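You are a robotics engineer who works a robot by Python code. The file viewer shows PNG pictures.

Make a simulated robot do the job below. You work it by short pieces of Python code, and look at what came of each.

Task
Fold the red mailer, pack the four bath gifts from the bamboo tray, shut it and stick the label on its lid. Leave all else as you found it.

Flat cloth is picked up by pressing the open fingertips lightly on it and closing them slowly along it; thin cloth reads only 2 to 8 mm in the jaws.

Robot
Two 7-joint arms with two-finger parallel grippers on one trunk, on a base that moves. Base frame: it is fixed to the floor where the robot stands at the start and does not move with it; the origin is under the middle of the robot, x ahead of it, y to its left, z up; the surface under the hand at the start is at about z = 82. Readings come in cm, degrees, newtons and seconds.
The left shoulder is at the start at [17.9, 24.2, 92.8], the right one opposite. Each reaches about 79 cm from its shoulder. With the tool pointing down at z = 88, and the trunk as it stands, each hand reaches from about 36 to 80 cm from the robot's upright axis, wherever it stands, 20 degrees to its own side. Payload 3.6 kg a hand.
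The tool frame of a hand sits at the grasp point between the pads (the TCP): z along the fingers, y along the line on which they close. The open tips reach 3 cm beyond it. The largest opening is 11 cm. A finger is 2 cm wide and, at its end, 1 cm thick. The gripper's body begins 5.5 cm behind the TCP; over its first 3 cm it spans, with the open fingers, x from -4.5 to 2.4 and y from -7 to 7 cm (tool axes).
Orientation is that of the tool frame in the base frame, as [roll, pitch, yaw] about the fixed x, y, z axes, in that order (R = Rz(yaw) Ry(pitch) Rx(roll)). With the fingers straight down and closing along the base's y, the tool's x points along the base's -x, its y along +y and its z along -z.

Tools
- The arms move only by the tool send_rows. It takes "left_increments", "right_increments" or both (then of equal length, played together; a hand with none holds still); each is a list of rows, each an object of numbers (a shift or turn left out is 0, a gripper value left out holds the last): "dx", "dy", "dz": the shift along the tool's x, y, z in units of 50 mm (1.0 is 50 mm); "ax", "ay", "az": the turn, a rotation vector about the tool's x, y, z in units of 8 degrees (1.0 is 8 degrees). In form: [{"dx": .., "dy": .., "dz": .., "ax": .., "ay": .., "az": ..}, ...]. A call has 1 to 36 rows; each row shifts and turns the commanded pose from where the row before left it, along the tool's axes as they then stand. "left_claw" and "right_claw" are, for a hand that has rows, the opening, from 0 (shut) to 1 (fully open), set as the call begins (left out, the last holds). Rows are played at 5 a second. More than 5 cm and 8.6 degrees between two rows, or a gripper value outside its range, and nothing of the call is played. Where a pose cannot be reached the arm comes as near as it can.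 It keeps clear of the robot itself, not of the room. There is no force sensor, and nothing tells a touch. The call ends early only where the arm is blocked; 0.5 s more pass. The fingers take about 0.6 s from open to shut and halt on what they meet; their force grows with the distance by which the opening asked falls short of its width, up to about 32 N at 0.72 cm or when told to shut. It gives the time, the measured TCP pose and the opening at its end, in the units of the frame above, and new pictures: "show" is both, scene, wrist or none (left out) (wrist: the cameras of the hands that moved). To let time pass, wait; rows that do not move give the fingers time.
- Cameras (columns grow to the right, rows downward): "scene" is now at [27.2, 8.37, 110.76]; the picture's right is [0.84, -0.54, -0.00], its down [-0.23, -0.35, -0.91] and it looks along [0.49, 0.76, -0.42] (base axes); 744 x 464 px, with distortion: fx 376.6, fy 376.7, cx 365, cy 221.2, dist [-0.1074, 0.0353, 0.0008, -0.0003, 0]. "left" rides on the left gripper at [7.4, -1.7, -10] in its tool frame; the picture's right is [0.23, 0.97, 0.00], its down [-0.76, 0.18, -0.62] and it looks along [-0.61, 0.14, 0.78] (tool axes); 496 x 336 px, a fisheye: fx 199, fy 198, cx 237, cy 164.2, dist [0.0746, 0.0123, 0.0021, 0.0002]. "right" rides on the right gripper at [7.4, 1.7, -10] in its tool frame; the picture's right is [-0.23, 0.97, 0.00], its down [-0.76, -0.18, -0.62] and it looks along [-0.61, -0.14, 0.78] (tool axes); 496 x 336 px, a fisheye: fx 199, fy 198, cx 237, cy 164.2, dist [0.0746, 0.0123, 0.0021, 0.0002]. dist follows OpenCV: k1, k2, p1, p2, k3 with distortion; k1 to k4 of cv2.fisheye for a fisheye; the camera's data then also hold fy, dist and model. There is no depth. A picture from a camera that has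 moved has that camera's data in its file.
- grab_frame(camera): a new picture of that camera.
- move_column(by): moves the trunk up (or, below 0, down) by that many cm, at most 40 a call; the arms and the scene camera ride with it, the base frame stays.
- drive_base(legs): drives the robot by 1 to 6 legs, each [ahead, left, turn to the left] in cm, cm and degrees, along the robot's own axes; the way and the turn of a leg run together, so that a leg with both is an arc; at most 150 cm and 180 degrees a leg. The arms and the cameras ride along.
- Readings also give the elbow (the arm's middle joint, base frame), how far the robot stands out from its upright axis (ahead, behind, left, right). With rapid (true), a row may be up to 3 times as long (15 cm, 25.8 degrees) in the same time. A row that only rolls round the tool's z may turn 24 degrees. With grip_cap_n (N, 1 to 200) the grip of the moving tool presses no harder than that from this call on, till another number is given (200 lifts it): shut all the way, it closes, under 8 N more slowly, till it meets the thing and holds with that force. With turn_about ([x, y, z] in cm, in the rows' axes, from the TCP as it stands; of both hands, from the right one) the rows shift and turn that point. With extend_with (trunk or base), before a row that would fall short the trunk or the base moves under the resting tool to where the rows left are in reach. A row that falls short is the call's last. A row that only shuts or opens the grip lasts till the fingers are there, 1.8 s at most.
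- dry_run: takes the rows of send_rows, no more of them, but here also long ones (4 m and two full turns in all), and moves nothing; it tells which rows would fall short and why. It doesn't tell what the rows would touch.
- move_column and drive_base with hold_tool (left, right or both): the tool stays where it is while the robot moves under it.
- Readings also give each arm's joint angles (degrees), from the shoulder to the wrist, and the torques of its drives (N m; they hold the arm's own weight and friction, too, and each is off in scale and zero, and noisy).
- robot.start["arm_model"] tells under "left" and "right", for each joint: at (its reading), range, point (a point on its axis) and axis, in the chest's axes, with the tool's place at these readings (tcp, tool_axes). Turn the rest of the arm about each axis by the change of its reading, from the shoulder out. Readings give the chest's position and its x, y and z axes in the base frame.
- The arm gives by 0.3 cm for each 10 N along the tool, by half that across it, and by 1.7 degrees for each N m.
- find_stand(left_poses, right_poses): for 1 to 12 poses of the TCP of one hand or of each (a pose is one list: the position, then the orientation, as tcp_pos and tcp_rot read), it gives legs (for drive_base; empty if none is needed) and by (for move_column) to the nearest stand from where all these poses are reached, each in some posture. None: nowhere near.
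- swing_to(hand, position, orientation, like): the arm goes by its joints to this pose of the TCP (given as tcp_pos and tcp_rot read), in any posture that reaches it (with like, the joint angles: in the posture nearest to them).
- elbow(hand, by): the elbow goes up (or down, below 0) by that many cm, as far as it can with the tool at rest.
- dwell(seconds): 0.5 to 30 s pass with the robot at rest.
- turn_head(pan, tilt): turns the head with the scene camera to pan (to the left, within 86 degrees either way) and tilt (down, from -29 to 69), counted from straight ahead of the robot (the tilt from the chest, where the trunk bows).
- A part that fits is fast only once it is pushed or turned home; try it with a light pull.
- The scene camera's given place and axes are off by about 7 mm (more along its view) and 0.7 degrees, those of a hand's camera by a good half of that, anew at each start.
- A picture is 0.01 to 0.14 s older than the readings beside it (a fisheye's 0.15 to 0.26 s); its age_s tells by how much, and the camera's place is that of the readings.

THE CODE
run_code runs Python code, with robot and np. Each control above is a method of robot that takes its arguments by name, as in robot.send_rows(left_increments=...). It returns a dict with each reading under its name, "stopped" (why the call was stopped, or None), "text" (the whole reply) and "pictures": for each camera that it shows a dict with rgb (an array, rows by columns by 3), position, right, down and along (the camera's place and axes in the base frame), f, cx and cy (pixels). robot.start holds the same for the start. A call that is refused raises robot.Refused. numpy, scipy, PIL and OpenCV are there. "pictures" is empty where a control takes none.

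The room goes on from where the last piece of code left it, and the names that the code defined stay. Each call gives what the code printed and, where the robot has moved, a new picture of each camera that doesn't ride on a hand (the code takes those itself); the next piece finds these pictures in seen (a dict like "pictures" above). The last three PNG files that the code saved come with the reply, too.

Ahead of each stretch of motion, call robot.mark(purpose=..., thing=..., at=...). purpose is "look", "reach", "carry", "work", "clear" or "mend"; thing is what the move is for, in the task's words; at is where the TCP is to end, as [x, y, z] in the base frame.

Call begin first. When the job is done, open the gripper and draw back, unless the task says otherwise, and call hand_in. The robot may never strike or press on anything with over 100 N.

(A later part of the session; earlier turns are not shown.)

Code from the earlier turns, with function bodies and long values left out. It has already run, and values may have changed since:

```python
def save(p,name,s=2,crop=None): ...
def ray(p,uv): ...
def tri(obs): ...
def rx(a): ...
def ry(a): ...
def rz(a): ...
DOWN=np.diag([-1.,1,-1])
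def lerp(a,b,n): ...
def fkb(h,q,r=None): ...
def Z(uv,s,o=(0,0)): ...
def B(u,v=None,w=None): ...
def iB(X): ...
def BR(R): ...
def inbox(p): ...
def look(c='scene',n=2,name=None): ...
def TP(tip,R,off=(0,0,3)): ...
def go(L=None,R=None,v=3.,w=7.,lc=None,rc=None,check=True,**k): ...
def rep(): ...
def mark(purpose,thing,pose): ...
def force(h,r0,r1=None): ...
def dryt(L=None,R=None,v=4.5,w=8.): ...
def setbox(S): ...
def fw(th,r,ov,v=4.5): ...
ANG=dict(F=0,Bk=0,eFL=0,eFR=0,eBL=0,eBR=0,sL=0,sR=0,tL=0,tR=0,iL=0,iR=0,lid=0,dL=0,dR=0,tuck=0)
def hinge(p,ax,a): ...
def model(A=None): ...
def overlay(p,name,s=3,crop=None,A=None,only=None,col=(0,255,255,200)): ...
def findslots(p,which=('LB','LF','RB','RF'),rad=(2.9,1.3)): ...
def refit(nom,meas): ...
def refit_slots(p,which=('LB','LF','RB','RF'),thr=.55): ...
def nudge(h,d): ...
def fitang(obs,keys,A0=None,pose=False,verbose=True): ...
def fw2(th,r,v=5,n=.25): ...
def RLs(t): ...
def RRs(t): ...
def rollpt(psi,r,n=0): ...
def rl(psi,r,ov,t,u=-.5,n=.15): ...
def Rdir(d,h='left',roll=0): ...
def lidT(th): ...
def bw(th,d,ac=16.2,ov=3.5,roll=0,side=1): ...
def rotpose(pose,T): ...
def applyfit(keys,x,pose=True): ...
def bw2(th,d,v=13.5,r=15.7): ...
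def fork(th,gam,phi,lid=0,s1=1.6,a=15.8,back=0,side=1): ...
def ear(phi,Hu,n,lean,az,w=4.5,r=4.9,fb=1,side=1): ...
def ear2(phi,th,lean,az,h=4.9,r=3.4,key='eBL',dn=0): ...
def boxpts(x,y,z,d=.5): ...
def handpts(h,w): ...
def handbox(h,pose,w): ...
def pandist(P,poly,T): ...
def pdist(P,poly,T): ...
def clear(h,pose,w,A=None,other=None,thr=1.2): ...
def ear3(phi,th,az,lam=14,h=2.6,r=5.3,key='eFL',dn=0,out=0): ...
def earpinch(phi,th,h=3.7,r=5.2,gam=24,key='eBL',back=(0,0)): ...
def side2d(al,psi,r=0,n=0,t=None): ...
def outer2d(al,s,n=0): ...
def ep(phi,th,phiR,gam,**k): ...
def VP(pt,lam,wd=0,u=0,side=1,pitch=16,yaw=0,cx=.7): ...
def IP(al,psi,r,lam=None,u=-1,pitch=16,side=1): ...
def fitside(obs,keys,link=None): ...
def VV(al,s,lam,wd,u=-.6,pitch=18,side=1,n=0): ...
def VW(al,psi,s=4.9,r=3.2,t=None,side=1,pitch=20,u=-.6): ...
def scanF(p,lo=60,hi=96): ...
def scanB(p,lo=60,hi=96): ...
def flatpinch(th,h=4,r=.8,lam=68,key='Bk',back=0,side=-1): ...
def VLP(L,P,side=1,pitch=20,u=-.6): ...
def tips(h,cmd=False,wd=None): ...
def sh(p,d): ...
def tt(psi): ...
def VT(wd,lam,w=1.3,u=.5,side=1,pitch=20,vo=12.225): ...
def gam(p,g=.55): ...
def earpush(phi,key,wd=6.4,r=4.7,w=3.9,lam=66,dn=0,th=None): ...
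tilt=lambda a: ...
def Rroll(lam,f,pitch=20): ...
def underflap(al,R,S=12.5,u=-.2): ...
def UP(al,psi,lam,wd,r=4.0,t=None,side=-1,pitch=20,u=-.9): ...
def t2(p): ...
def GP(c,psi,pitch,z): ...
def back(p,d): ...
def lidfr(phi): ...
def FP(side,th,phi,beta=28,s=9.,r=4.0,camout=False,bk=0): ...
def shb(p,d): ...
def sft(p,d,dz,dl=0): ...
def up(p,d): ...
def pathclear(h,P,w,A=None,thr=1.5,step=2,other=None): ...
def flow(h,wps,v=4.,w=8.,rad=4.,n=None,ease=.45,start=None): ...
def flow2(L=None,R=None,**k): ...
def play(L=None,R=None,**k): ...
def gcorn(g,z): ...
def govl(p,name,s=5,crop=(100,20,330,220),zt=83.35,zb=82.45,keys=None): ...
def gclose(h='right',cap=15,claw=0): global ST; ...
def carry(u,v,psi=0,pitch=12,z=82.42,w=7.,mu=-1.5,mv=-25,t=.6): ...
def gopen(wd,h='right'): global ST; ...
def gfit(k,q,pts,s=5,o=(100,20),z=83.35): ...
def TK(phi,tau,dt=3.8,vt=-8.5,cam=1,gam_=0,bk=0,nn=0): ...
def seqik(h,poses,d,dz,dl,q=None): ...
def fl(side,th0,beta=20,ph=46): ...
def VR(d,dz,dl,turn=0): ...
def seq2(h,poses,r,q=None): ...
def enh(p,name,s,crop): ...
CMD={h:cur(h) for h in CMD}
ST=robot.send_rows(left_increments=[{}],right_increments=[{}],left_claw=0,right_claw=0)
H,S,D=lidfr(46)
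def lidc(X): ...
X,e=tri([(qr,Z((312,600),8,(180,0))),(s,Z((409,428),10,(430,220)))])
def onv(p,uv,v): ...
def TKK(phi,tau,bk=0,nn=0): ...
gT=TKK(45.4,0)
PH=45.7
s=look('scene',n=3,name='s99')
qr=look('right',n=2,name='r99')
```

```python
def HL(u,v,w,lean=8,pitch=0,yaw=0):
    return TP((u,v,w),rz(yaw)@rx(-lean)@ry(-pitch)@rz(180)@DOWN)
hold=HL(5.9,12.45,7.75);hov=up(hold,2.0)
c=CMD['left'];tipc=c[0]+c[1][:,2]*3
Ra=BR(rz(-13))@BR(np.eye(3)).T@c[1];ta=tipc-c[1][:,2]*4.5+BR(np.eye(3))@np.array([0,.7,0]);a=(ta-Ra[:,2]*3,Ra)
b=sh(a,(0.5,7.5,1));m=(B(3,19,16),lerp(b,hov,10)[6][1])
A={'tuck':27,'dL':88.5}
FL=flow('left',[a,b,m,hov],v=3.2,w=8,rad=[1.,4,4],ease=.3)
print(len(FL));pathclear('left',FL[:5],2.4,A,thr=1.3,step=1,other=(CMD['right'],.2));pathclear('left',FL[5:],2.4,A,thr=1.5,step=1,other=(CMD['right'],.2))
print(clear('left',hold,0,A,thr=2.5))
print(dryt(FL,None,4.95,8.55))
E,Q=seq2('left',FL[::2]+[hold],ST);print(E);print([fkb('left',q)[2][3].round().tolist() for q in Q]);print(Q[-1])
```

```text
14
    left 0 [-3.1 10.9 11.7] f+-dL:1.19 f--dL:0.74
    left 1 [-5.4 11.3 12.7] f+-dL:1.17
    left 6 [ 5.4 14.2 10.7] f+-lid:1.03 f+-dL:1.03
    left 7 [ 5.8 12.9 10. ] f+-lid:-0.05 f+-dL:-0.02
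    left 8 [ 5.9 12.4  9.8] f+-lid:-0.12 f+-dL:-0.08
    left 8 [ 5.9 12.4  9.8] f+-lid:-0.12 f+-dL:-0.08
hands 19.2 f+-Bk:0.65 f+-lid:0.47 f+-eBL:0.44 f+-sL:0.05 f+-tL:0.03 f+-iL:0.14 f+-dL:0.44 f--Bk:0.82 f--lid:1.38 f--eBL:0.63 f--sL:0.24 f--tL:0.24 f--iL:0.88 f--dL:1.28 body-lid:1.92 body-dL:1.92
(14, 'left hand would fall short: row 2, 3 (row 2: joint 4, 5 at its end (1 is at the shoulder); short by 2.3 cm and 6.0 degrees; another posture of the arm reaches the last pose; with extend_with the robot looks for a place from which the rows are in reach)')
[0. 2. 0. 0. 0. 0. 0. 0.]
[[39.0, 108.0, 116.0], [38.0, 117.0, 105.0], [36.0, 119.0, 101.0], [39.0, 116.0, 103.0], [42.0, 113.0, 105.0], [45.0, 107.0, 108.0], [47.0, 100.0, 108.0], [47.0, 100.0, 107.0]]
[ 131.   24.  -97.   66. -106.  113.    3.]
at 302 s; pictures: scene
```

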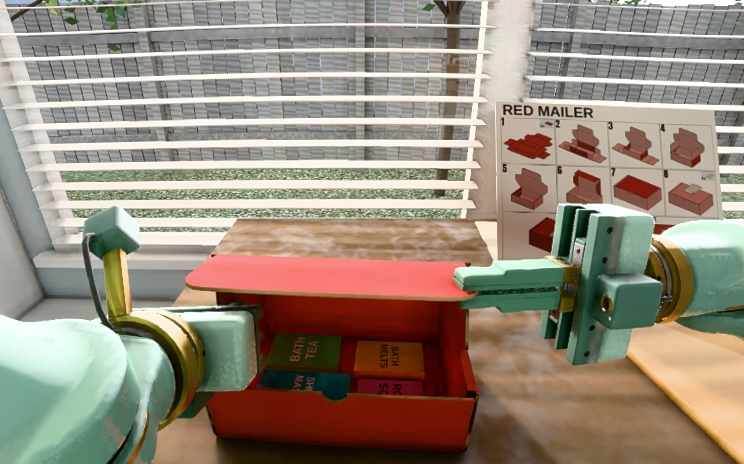

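```python
def pivot(c,dt,rot):
    tip=c[0]+c[1][:,2]*3+dt;R=BR(rot)@BR(np.eye(3)).T@c[1];return (tip-R[:,2]*3,R)
c=CMD['left'];Rb=BR(np.eye(3))
a=pivot(c,-c[1][:,2]*4.3+Rb@np.array([0,.5,0]),ry(13))
b=pivot(a,Rb@np.array([.3,7.5,.5]),ry(4));m=(B(2,19.5,15),lerp(b,hov,10)[6][1])
F1=flow('left',[a,b],v=2.2,w=5,rad=[.8],ease=.8);F2=flow('left',[m,hov],v=3.2,w=8,rad=[4],ease=.3,start=F1[-1])
print(len(F1),len(F2));pathclear('left',F1,2.4,A,thr=1.3,step=1,other=(CMD['right'],.2));pathclear('left',F2,0,A,thr=1.5,step=1,other=(CMD['right'],.2))
print(dryt(F1+F2,None,4.95,8.55))
E,Q=seq2('left',F1+F2[::2]+[hold],ST);print(E);print([fkb('left',q)[2][3].round().tolist() for q in Q]);print(Q[:len(F1)])
```

```text
7 9
    left 0 [-2.9 10.8 11.6] f--dL:0.55 body-tuck:1.19
    left 1 [-4.3 10.9 12.2] f+-dL:1.18 f--dL:0.73 body-tuck:0.58
    left 2 [-5.5 11.6 12.8] f+-dL:0.67 body-tuck:0.44
    left 3 [-5.4 13.7 12.9] f+-dL:0.65 body-tuck:0.35
    left 4 [-5.3 15.7 13.1] body-tuck:0.48
    left 7 [ 5.7 13.   9.9] f+-lid:0.98 f+-dL:0.97
    left 8 [ 5.9 12.4  9.8] f+-lid:0.49 f+-dL:0.48 f--lid:1.33 f--dL:1.31
    left 8 [ 5.9 12.4  9.8] f+-lid:0.49 f+-dL:0.48 f--lid:1.33 f--dL:1.31
(16, 'every row is in reach')
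[0. 0. 0. 0. 0. 0. 0. 0. 0. 0. 0. 0. 0.]
[[43.0, 108.0, 111.0], [42.0, 108.0, 111.0], [42.0, 110.0, 111.0], [41.0, 112.0, 109.0], [40.0, 114.0, 108.0], [39.0, 115.0, 107.0], [39.0, 116.0, 106.0], [39.0, 116.0, 106.0], [41.0, 114.0, 106.0], [44.0, 110.0, 107.0], [46.0, 103.0, 108.0], [47.0, 100.0, 108.0], [47.0, 100.0, 107.0]]
[[ 145.   38. -107.  140. -163.  103.   78.]
 [ 145.   39. -101.  139. -155.  105.   73.]
 [ 144.   42.  -96.  139. -149.  106.   67.]
 [ 142.   47.  -94.  139. -148.  106.   62.]
 [ 140.   51.  -91.  139. -147.  106.   57.]
 [ 138.   55.  -89.  139. -146.  106.   53.]
 [ 137.   57.  -87.  138. -145.  106.   50.]]
at 302 s; pictures: scene
```

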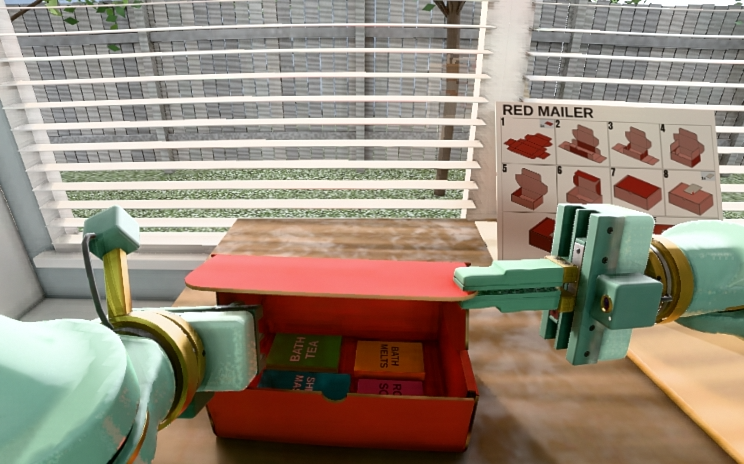

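```python
A={'tuck':24,'dL':88.5}
hov=sh(hold,(0,.7,1.8))
a=pivot(c,-c[1][:,2]*4.4+Rb@np.array([0,.5,-.2]),ry(9))
b=pivot(a,Rb@np.array([.3,7.5,.3]),ry(4));m=(B(2,19.5,15),lerp(b,hov,10)[6][1])
F1=flow('left',[a,b],v=2.2,w=5,rad=[.8],ease=.8);F2=flow('left',[m,hov],v=3.2,w=8,rad=[4],ease=.3,start=F1[-1])
pathclear('left',F1,2.4,A,thr=1.3,step=1,other=(CMD['right'],.2));pathclear('left',F2,0,A,thr=1.5,step=1,other=(CMD['right'],.2))
t=dryt(F1+F2,None,4.95,8.55);print(t);assert 'every row' in t[1]
mark('clear','left side flap of the lid',b)
play([c,c],[TKK(PH,29),TKK(PH,24)],lc=2.4/11)
play(F1,None);print(ST['left_elbow'])
mark('reach','left wall of the mailer, to hold the box down',hov)
play(F2,None,lc=0)
ANG.update(tuck=24,dL=88.5)
s=look('scene',n=4,name='s100');overlay(s,'a',3,crop=(130,140,600,460),col=(0,255,255,110))
ql=look('left',n=2,name='l100');overlay(gam(ql),'b',3,crop=(60,0,496,260),col=(0,255,255,120))
qr=look('right',n=2,name='r100');overlay(gam(qr),'c',3,crop=(100,0,480,260),col=(0,255,255,120))
```

```text
left 0 [-3.4 10.8 11.7] f+-dL:1.26 f--dL:0.61
    left 1 [-5.4 11.2 12.5] f+-dL:0.99
    left 2 [-5.5 13.4 12.7] f+-dL:0.49 body-tuck:1.13
    left 3 [-5.4 15.5 12.8] body-tuck:0.86
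    left 8 [ 5.9 13.2  9.5] f+-lid:1.19 f+-dL:1.17
    left 8 [ 5.9 13.2  9.5] f+-lid:1.19 f+-dL:1.17
(15, 'every row is in reach')
  left tip [-1.43 10.72 10.71] err [ 0.18  0.07 -0.26] [ 0.1  0.3 -0. ] w 2.39 q [ 158   30 -125  139 -164   90   97] tq [ 7.52 -0.5   7.42 -3.57 -0.91 -0.06  0.1 ]
  right tip [-7.81 -8.9  19.76] err [ 0.03  0.05 -0.07] [-0.   0.4 -0. ] w 0.18 q [ 92  55 -59 110 -31  55  26] tq [11.14  3.44  6.68  0.09  0.3  -0.08 -0.01]
  left tip [-5.27 18.47 12.75] err [ 0.04 -0.05 -0.16] [-0.   0.   0.1] w 2.39 q [ 154   56 -110  142 -144   92   65] tq [ 6.73 -3.62  8.03 -3.61 -1.07 -0.27  0.15]
  right tip [-7.82 -8.92 19.75] err [ 0.02  0.03 -0.08] [-0.1  0.3  0. ] w 0.18 q [ 92  55 -60 110 -31  55  25] tq [11.77  2.48  6.33  0.08  0.22 -0.09  0.04]
[35.93, 116.2, 110.67]
  left tip [ 5.91 13.08  9.26] err [ 0.   -0.07 -0.29] [ 0.1 -0.1 -0.1] w 0.0 q [ 138   22 -109   64  -92  108    1] tq [12.57 -0.3   8.73 -3.2   0.03 -0.17  0.13]
  right tip [-7.81 -8.89 19.74] err [ 0.04  0.06 -0.09] [-0.1  0.3  0.1] w 0.18 q [ 92  55 -60 110 -32  55  25] tq [11.12  3.15  6.62 -0.23  0.33  0.01  0.  ]
at 306 s; pictures: scene, a.png, b.png, c.png
```

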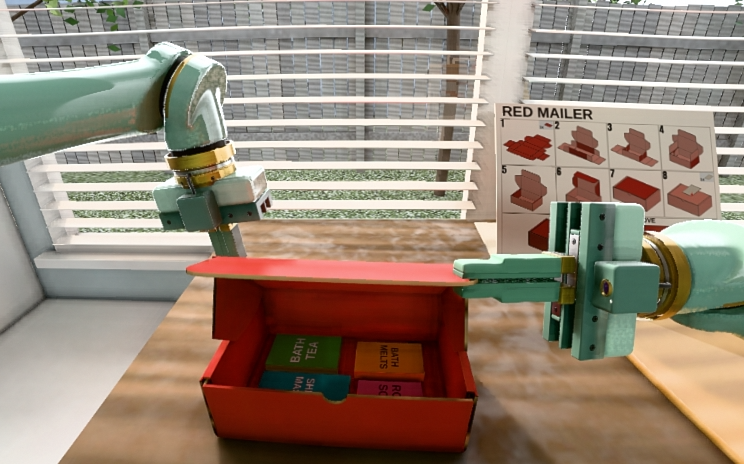

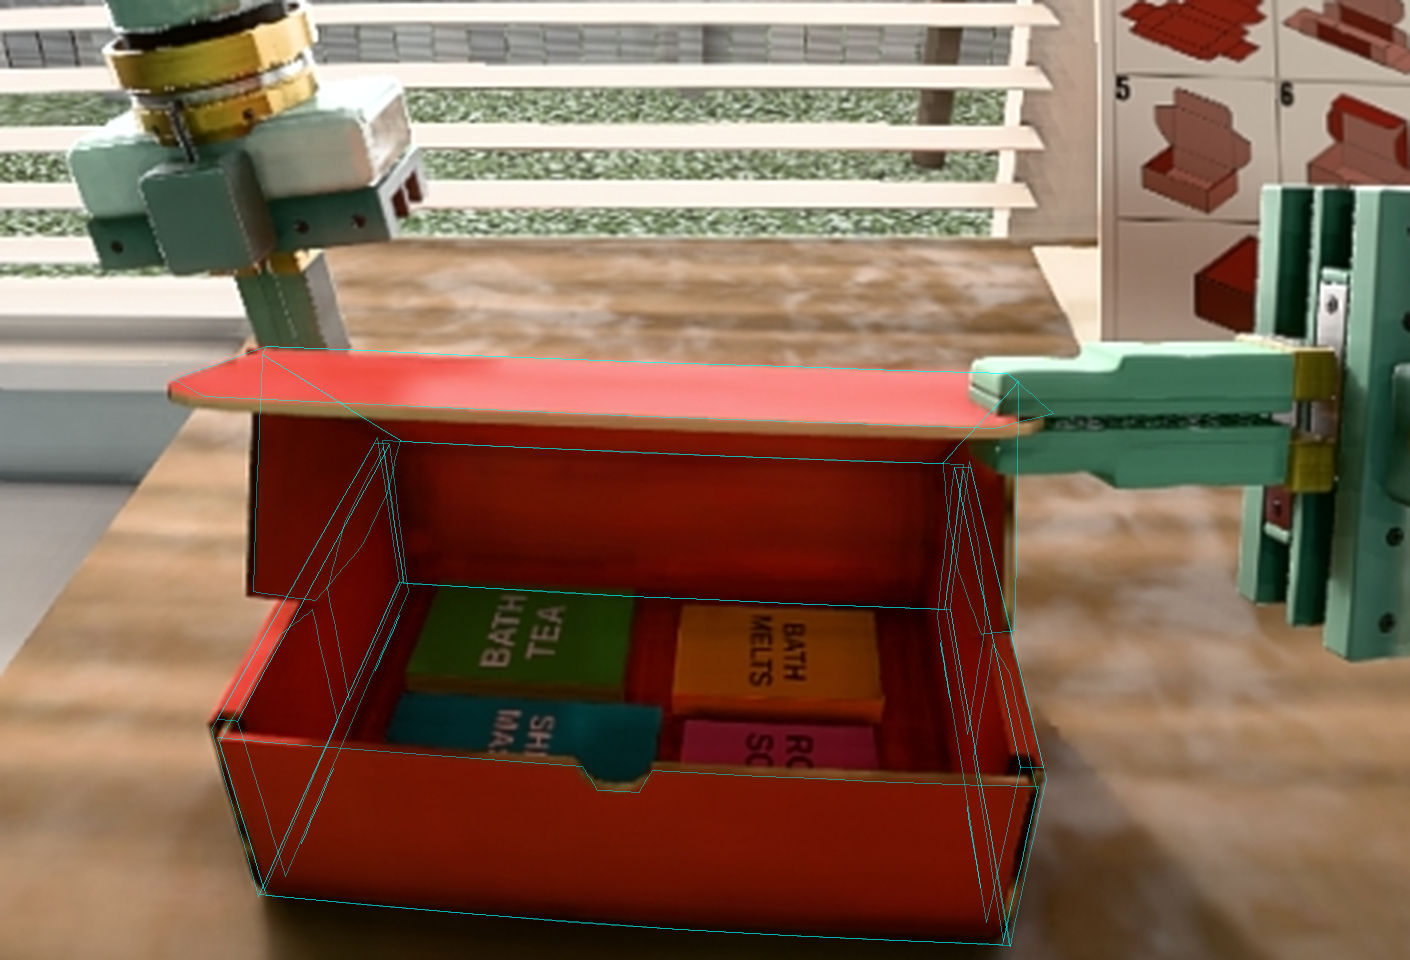

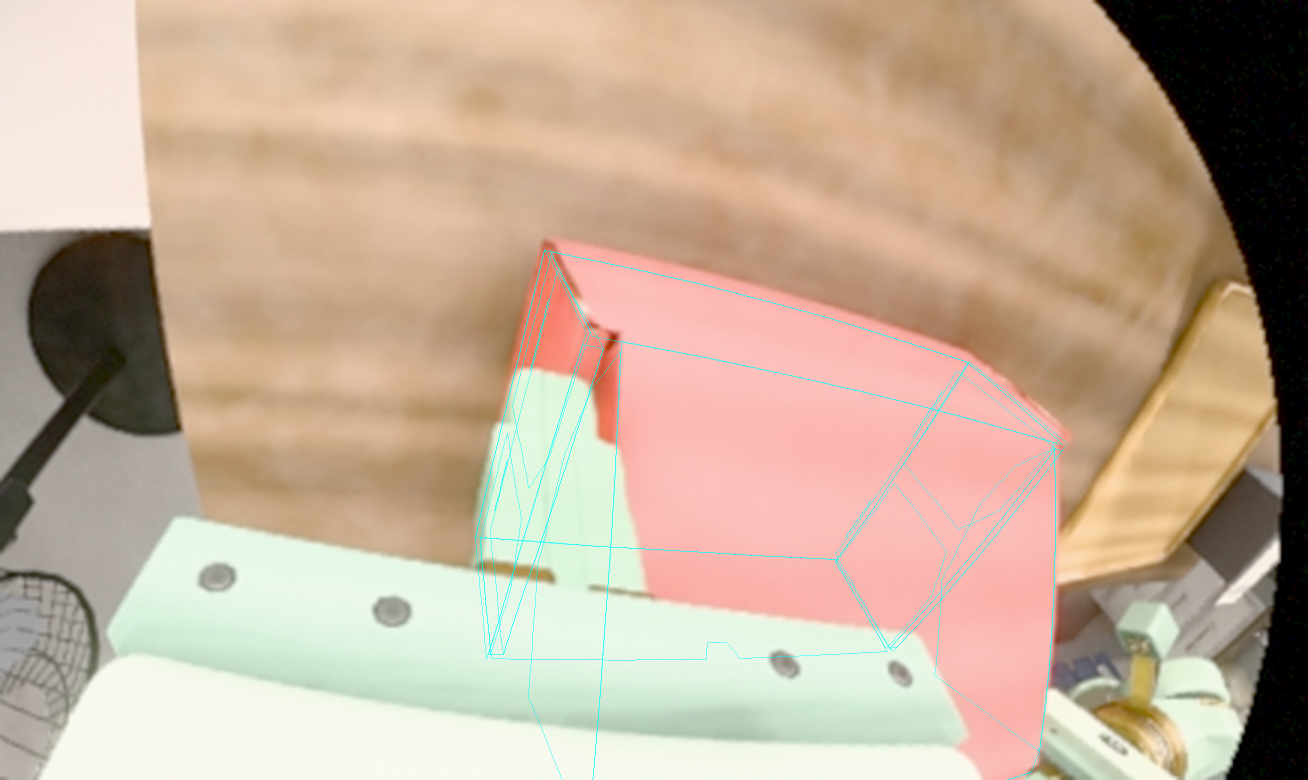

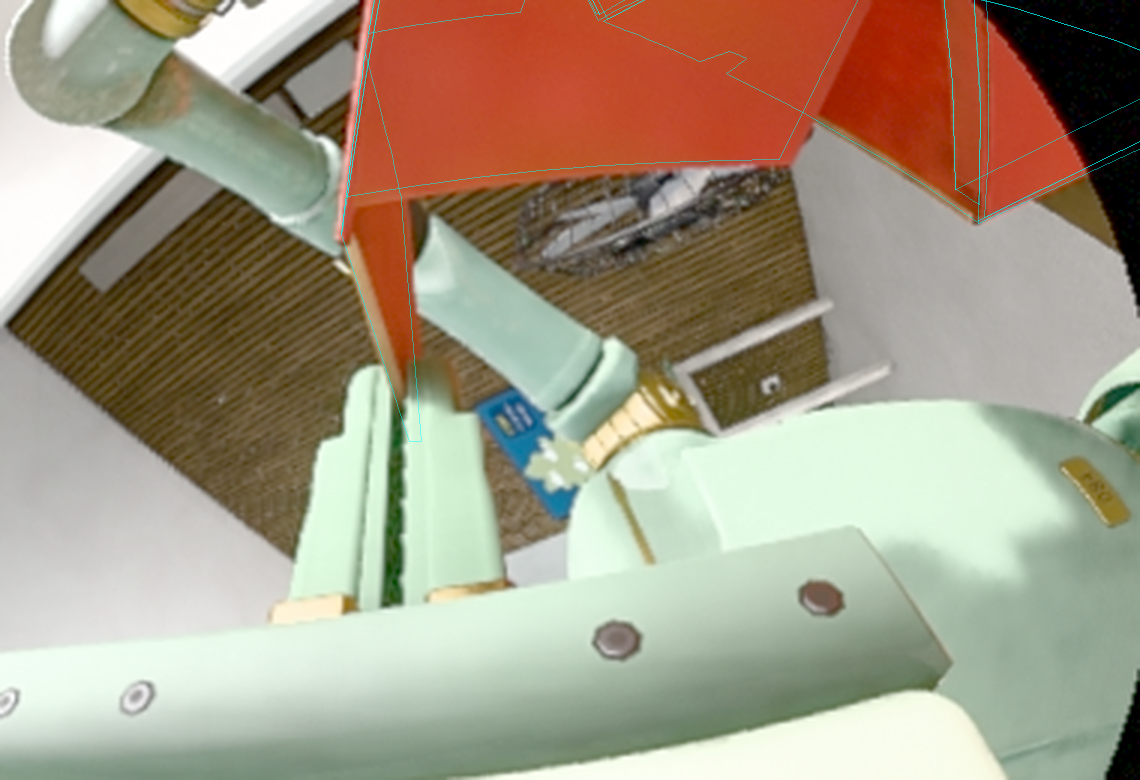

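```python
hold=HL(5.9,12.55,7.68)
r0=dict(ST)
mark('work','hold the mailer down by its left wall',hold)
go([sh(hold,(0,0,.7)),hold],None,v=.8)
print(force('left',r0))
mark('work','fold the tuck flap of the lid',TKK(PH,98))
play(None,[TKK(PH,t) for t in list(np.arange(31,95,7.))+[97,98]])
ANG.update(tuck=97)
s=look('scene',n=4,name='s101');overlay(s,'a',3,crop=(130,140,600,460),col=(0,255,255,110))
qr=look('right',n=2,name='r101');overlay(gam(qr),'c',4,crop=(130,0,430,220),col=(0,255,255,120))
```

```text
left tip [ 6.05 12.51  7.75] err [ 0.15 -0.03  0.07] [-0.2  0.1 -0.1] w 0.0 q [ 136   22 -108   65  -93  105    3] tq [ 9.73 -1.48  6.55 -2.64  0.37  0.1   0.11]
  right tip [-7.82 -8.88 19.74] err [ 0.02  0.07 -0.09] [-0.1  0.3  0. ] w 0.18 q [ 92  55 -60 110 -32  55  25] tq [11.81  3.77  6.63  0.22  0.33 -0.14  0.06]
[0.1  1.03 6.15]
  left tip [ 6.03 12.46  7.75] err [ 0.13 -0.08  0.07] [-0.2  0.1 -0.1] w 0.0 q [ 137   22 -108   65  -93  105    3] tq [10.41 -1.07  6.55 -2.41  0.12  0.03  0.1 ]
  right tip [-6.09 -8.89 13.91] err [ 0.    0.05 -0.11] [ 0.1  0.9 -0.1] w 0.19 q [ 86  53 -54 110 -55  60 -35] tq [12.98  2.97  7.09  0.26  0.35 -0.43 -0.08]
at 310 s; pictures: scene, a.png, c.png
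```

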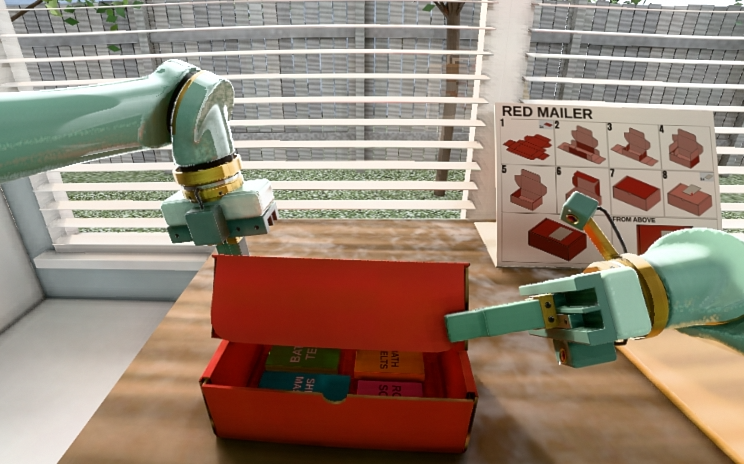

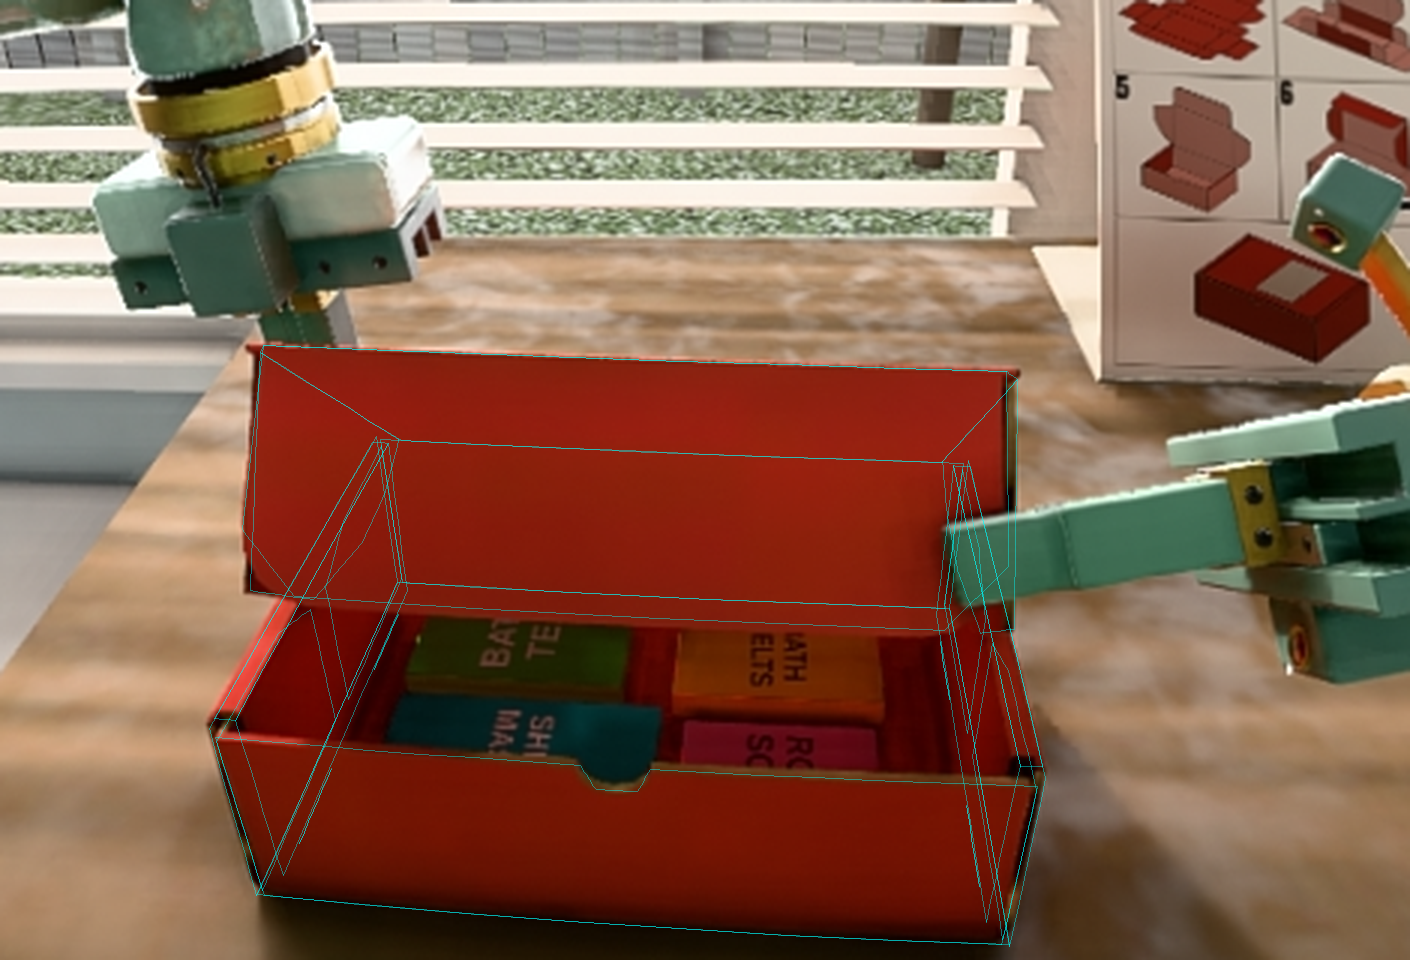

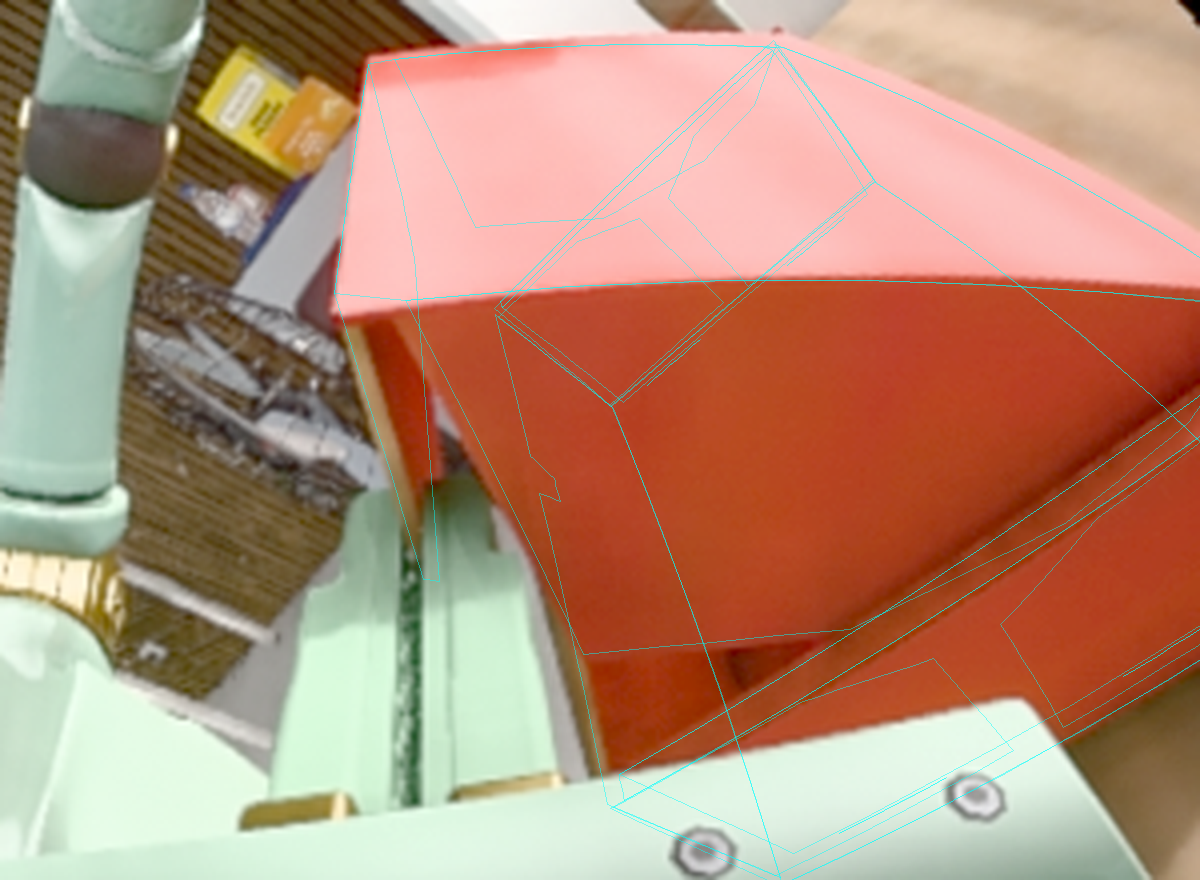

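```python
mark('work','guide the tuck flap in behind the front wall',TKK(61,103.5))
play(None,[TKK(49,100),TKK(53,102),TKK(57,103),TKK(60,103.5),TKK(61,103.5),TKK(61,103.5)])
ANG.update(tuck=102.5,lid=60.5)
s=look('scene',n=4,name='s102');overlay(s,'a',3.5,crop=(160,250,560,464),col=(0,255,255,110),only=['tuck','F','lid'])
qr=look('right',n=4,name='r102');save(gam(qr),'b',8,crop=(190,60,330,210));overlay(gam(qr),'c',8,crop=(190,60,330,210),col=(0,255,255,160),only=['tuck','F','dR','tR'])
```

```text
left tip [ 5.82 12.54  7.69] err [-0.07  0.01  0.01] [-0.3  0.1 -0.1] w 0.0 q [ 137   22 -108   65  -93  105    3] tq [10.14 -0.36  6.58 -2.88 -0.16  0.    0.12]
  right tip [-6.96 -8.94  9.81] err [-0.13  0.01 -0.22] [ 0.3  0.7 -0.2] w 0.19 q [ 78  55 -51 115 -60  54 -53] tq [11.14  4.88  6.57  0.68  0.07 -0.43 -0.07]
at 312 s; pictures: scene, a.png, b.png, c.png
```

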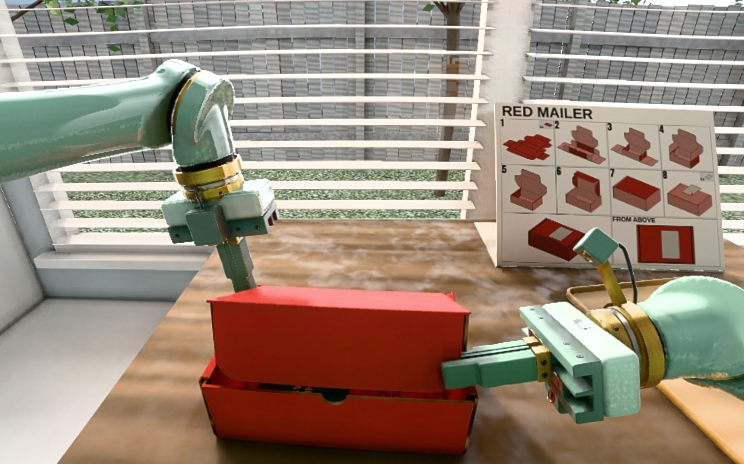

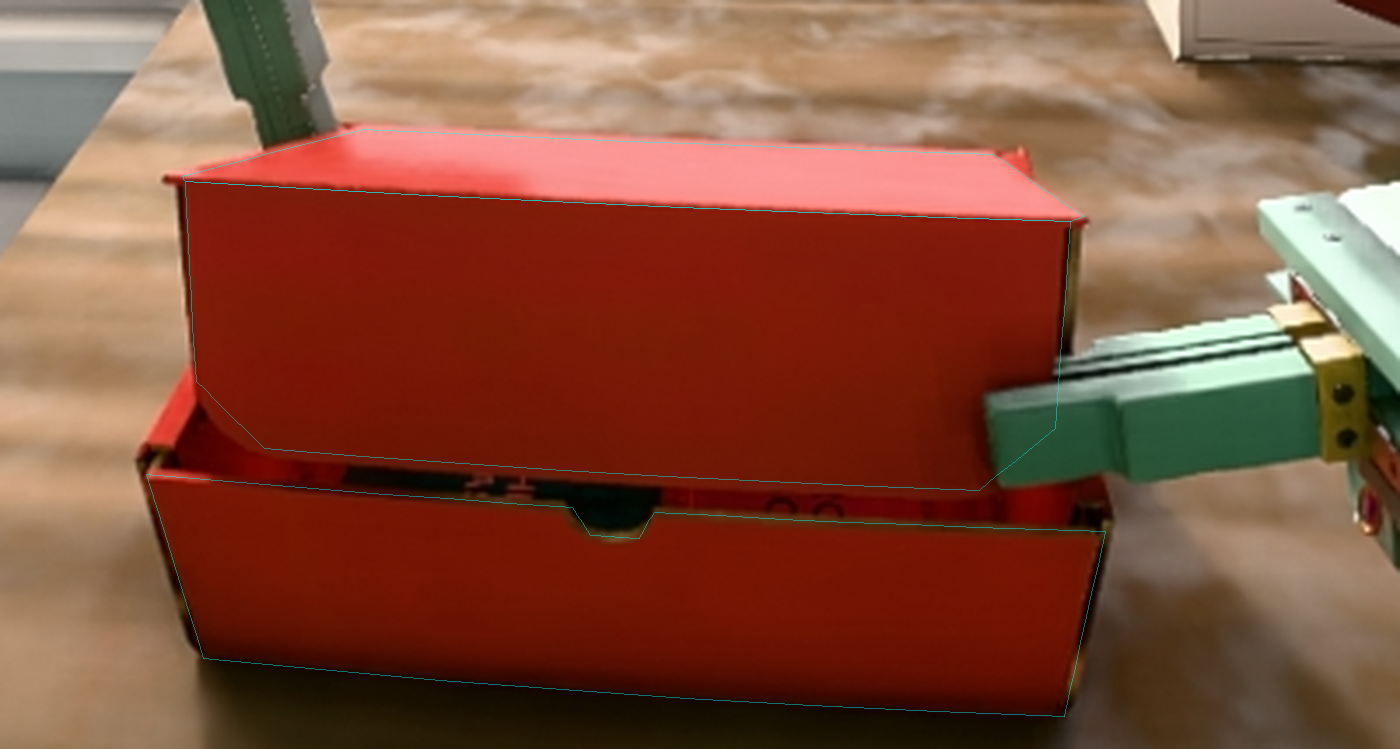

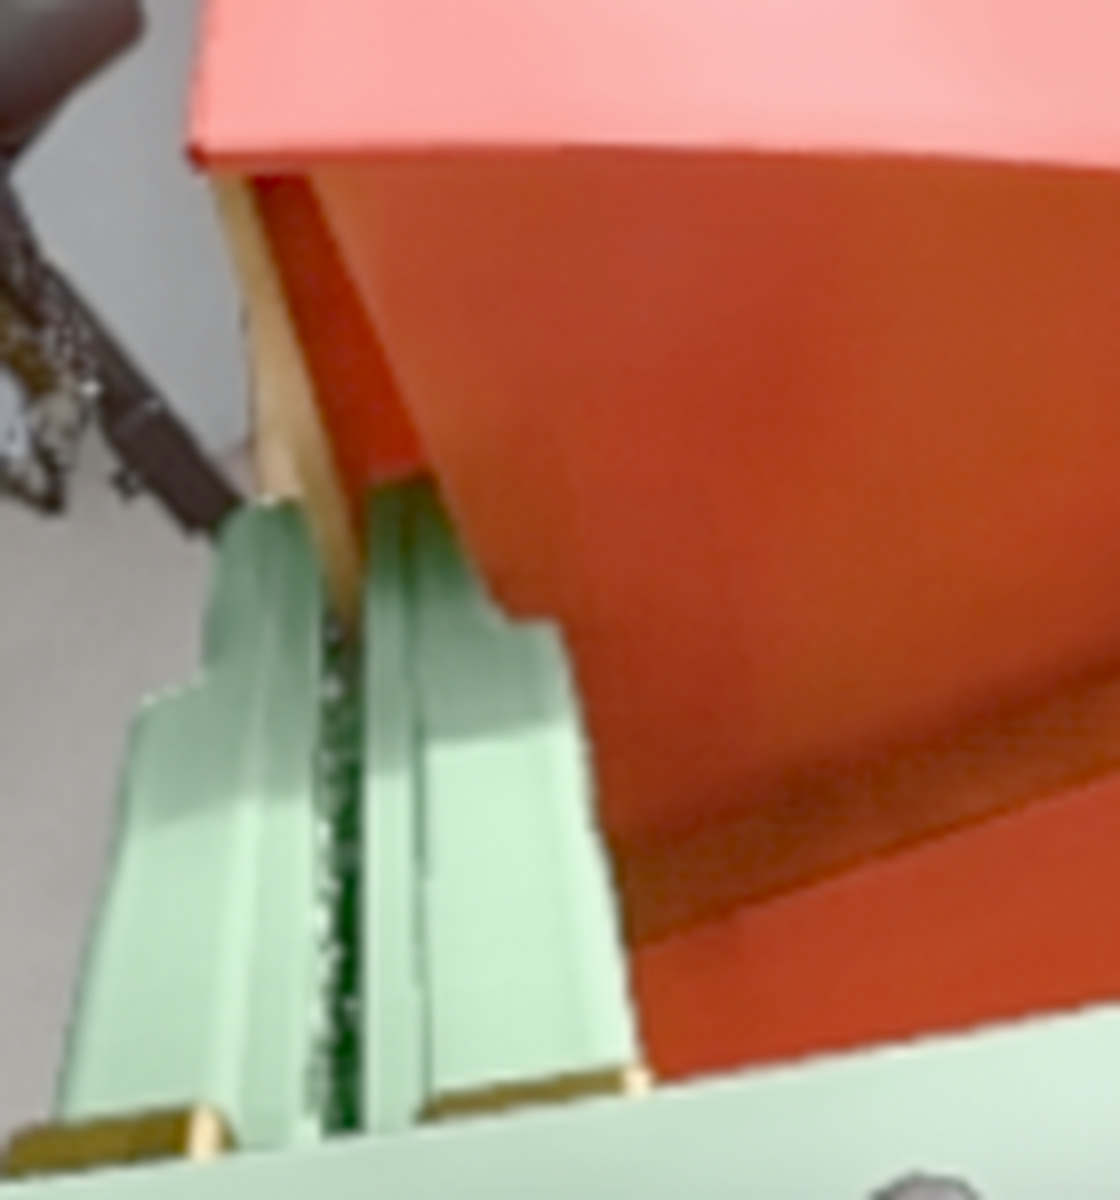

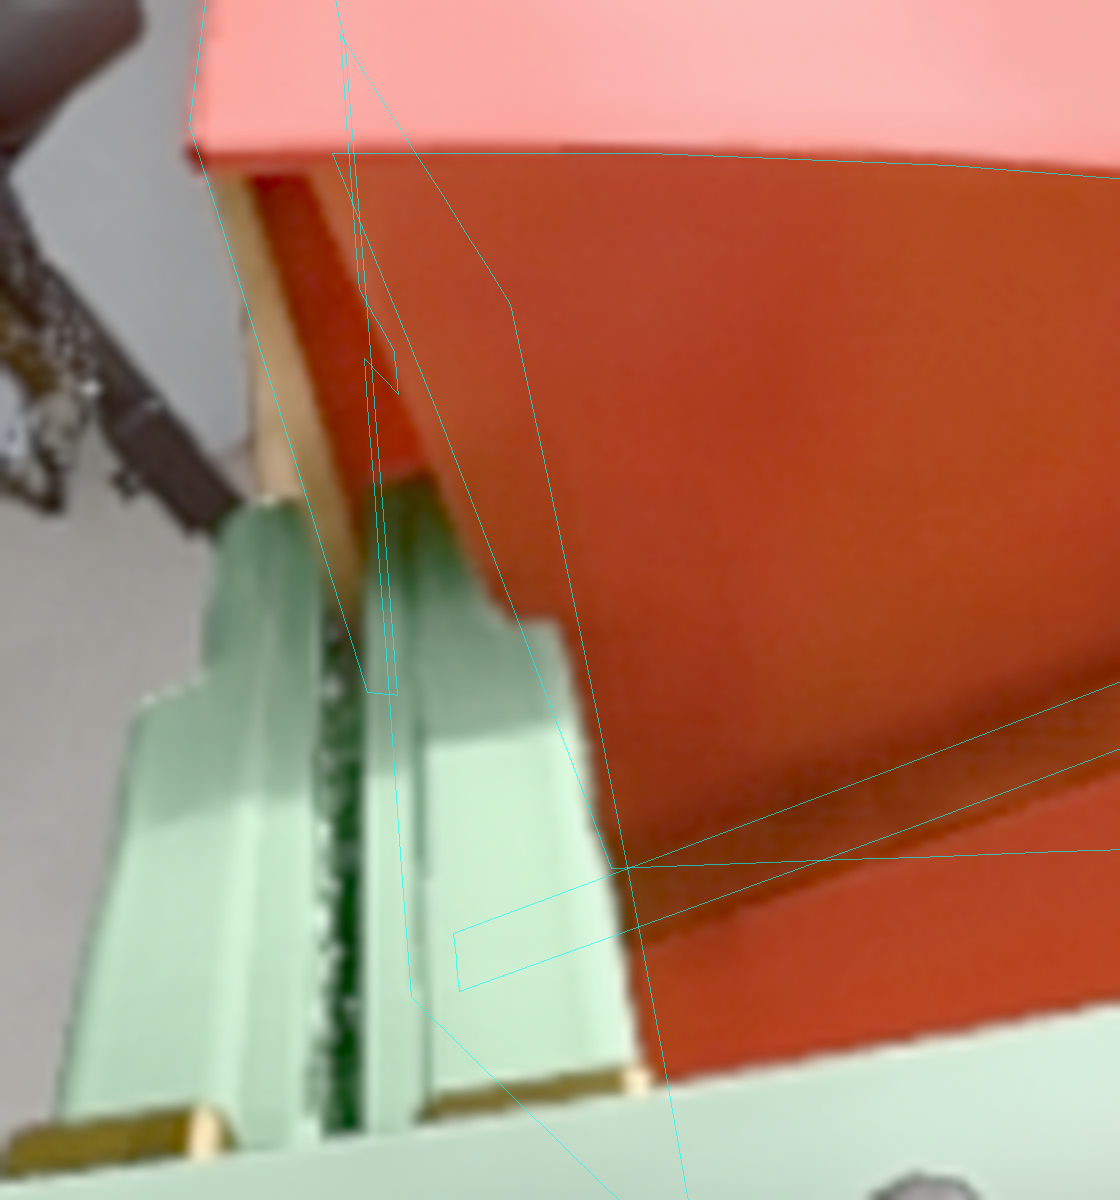

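```python
r0=dict(ST)
play(None,[TKK(61.2,106.5),TKK(62.3,106.5),TKK(63.3,106.5),TKK(64,106.5),TKK(64,106.5)])
print(force('right',r0))
ANG.update(tuck=105,lid=63.8)
s=look('scene',n=4,name='s103');save(gam(s),'a',4.5,crop=(185,270,505,464))
qr=look('right',n=4,name='r103');save(gam(qr),'b',8,crop=(190,60,330,210))
```

```text
left tip [ 5.83 12.56  7.69] err [-0.07  0.03  0.01] [-0.3  0.1  0. ] w 0.0 q [ 137   22 -108   65  -93  105    3] tq [10.34 -0.63  6.44 -2.82 -0.1  -0.06  0.06]
  right tip [-6.85 -8.99  9.01] err [-0.16 -0.04 -0.2 ] [ 0.2  1.  -0. ] w 0.21 q [ 77  55 -51 115 -61  53 -58] tq [12.15  5.04  7.19  1.25  0.14 -0.63 -0.34]
[ 0.98  1.02 -2.26]
at 313 s; pictures: scene, a.png, b.png
```

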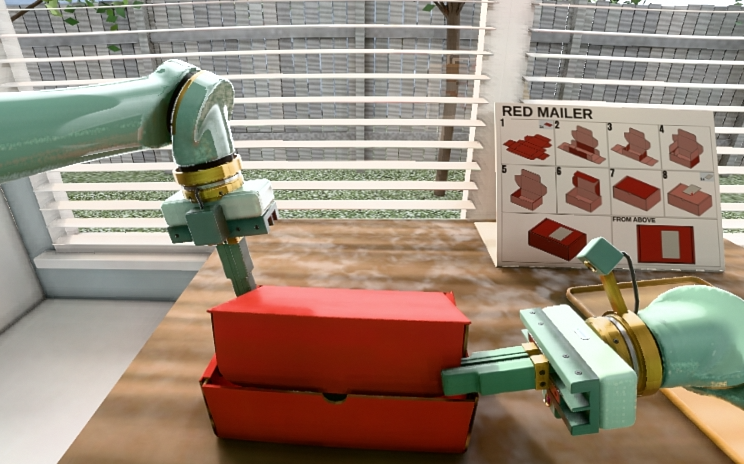

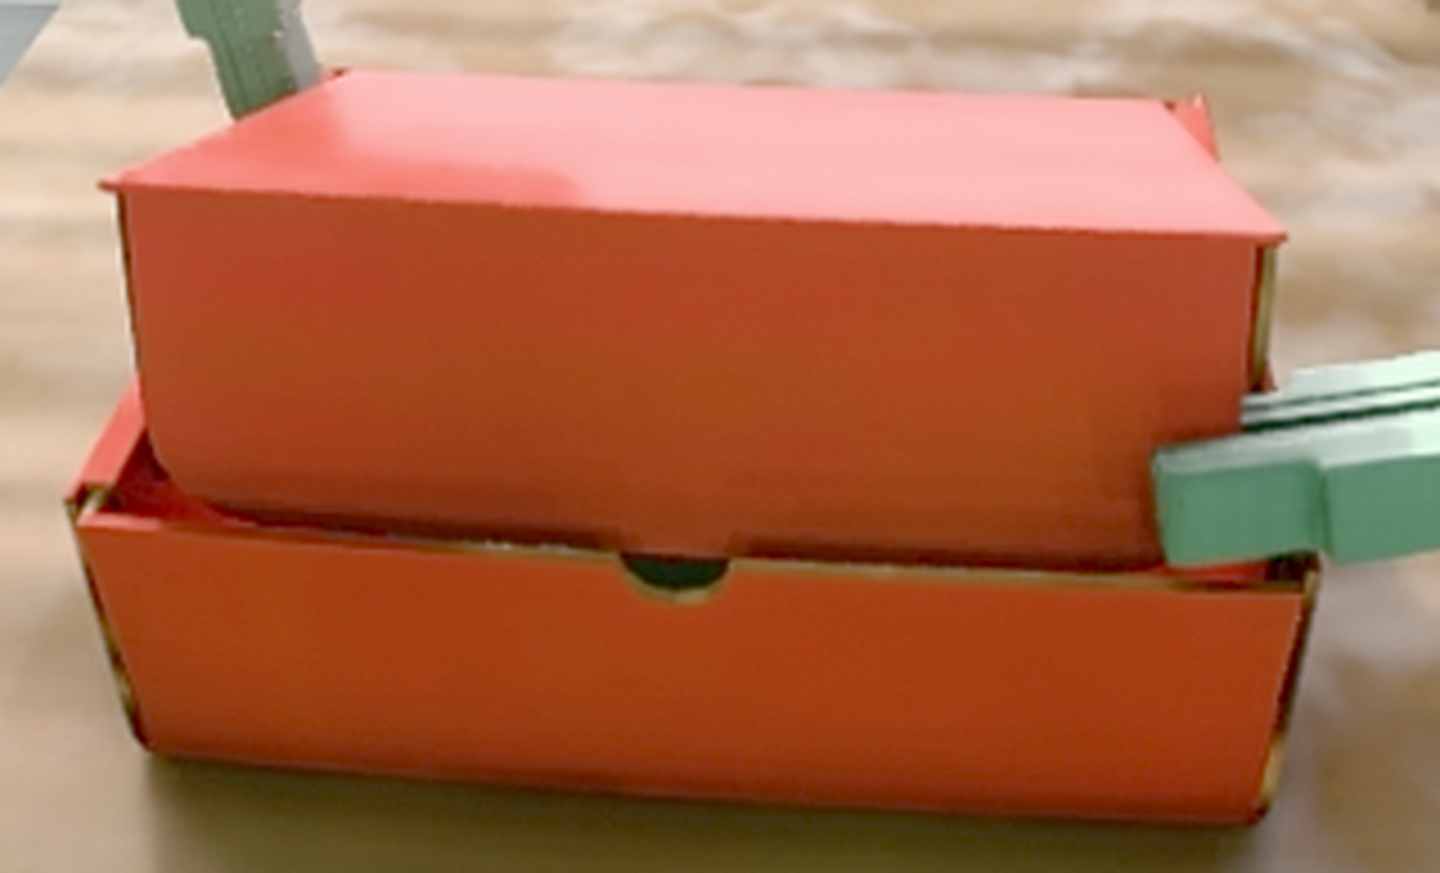

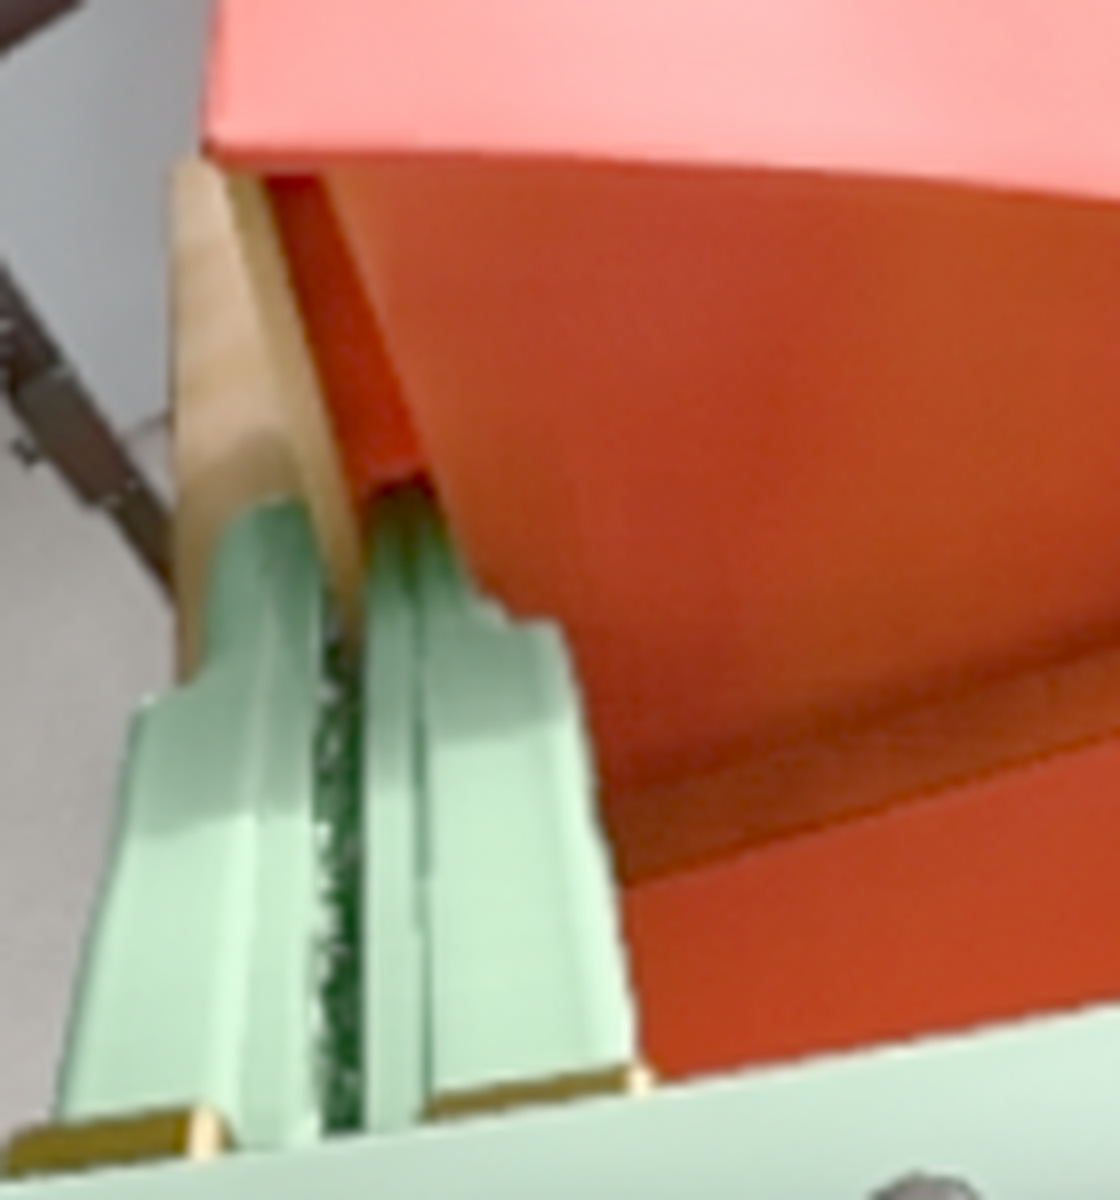

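```python
r0=dict(ST)
play(None,[TKK(65,105.5),TKK(65.9,104.5),TKK(66.1,102.5),TKK(66.1,101.3),TKK(66.1,101.3)])
print(force('right',r0))
ANG.update(tuck=101,lid=66.2)
s=look('scene',n=4,name='s104');save(gam(s),'a',4.5,crop=(185,270,505,464))
overlay(s,'b',4.5,crop=(185,270,505,464),col=(0,255,255,110),only=['tuck','F','lid'])
```

```text
left tip [ 5.81 12.52  7.69] err [-0.08 -0.01  0.01] [-0.3  0.2 -0.2] w 0.0 q [ 137   22 -108   65  -93  105    3] tq [10.2   0.03  6.04 -2.87 -0.36 -0.04  0.13]
  right tip [-7.24 -8.98  8.63] err [-0.06 -0.03 -0.14] [ 0.4  0.4 -0.1] w 0.18 q [ 76  56 -51 116 -61  53 -57] tq [11.71  5.06  6.82  1.66  0.38 -0.29 -0.08]
[1.68 0.66 0.71]
at 314 s; pictures: scene, a.png, b.png
```

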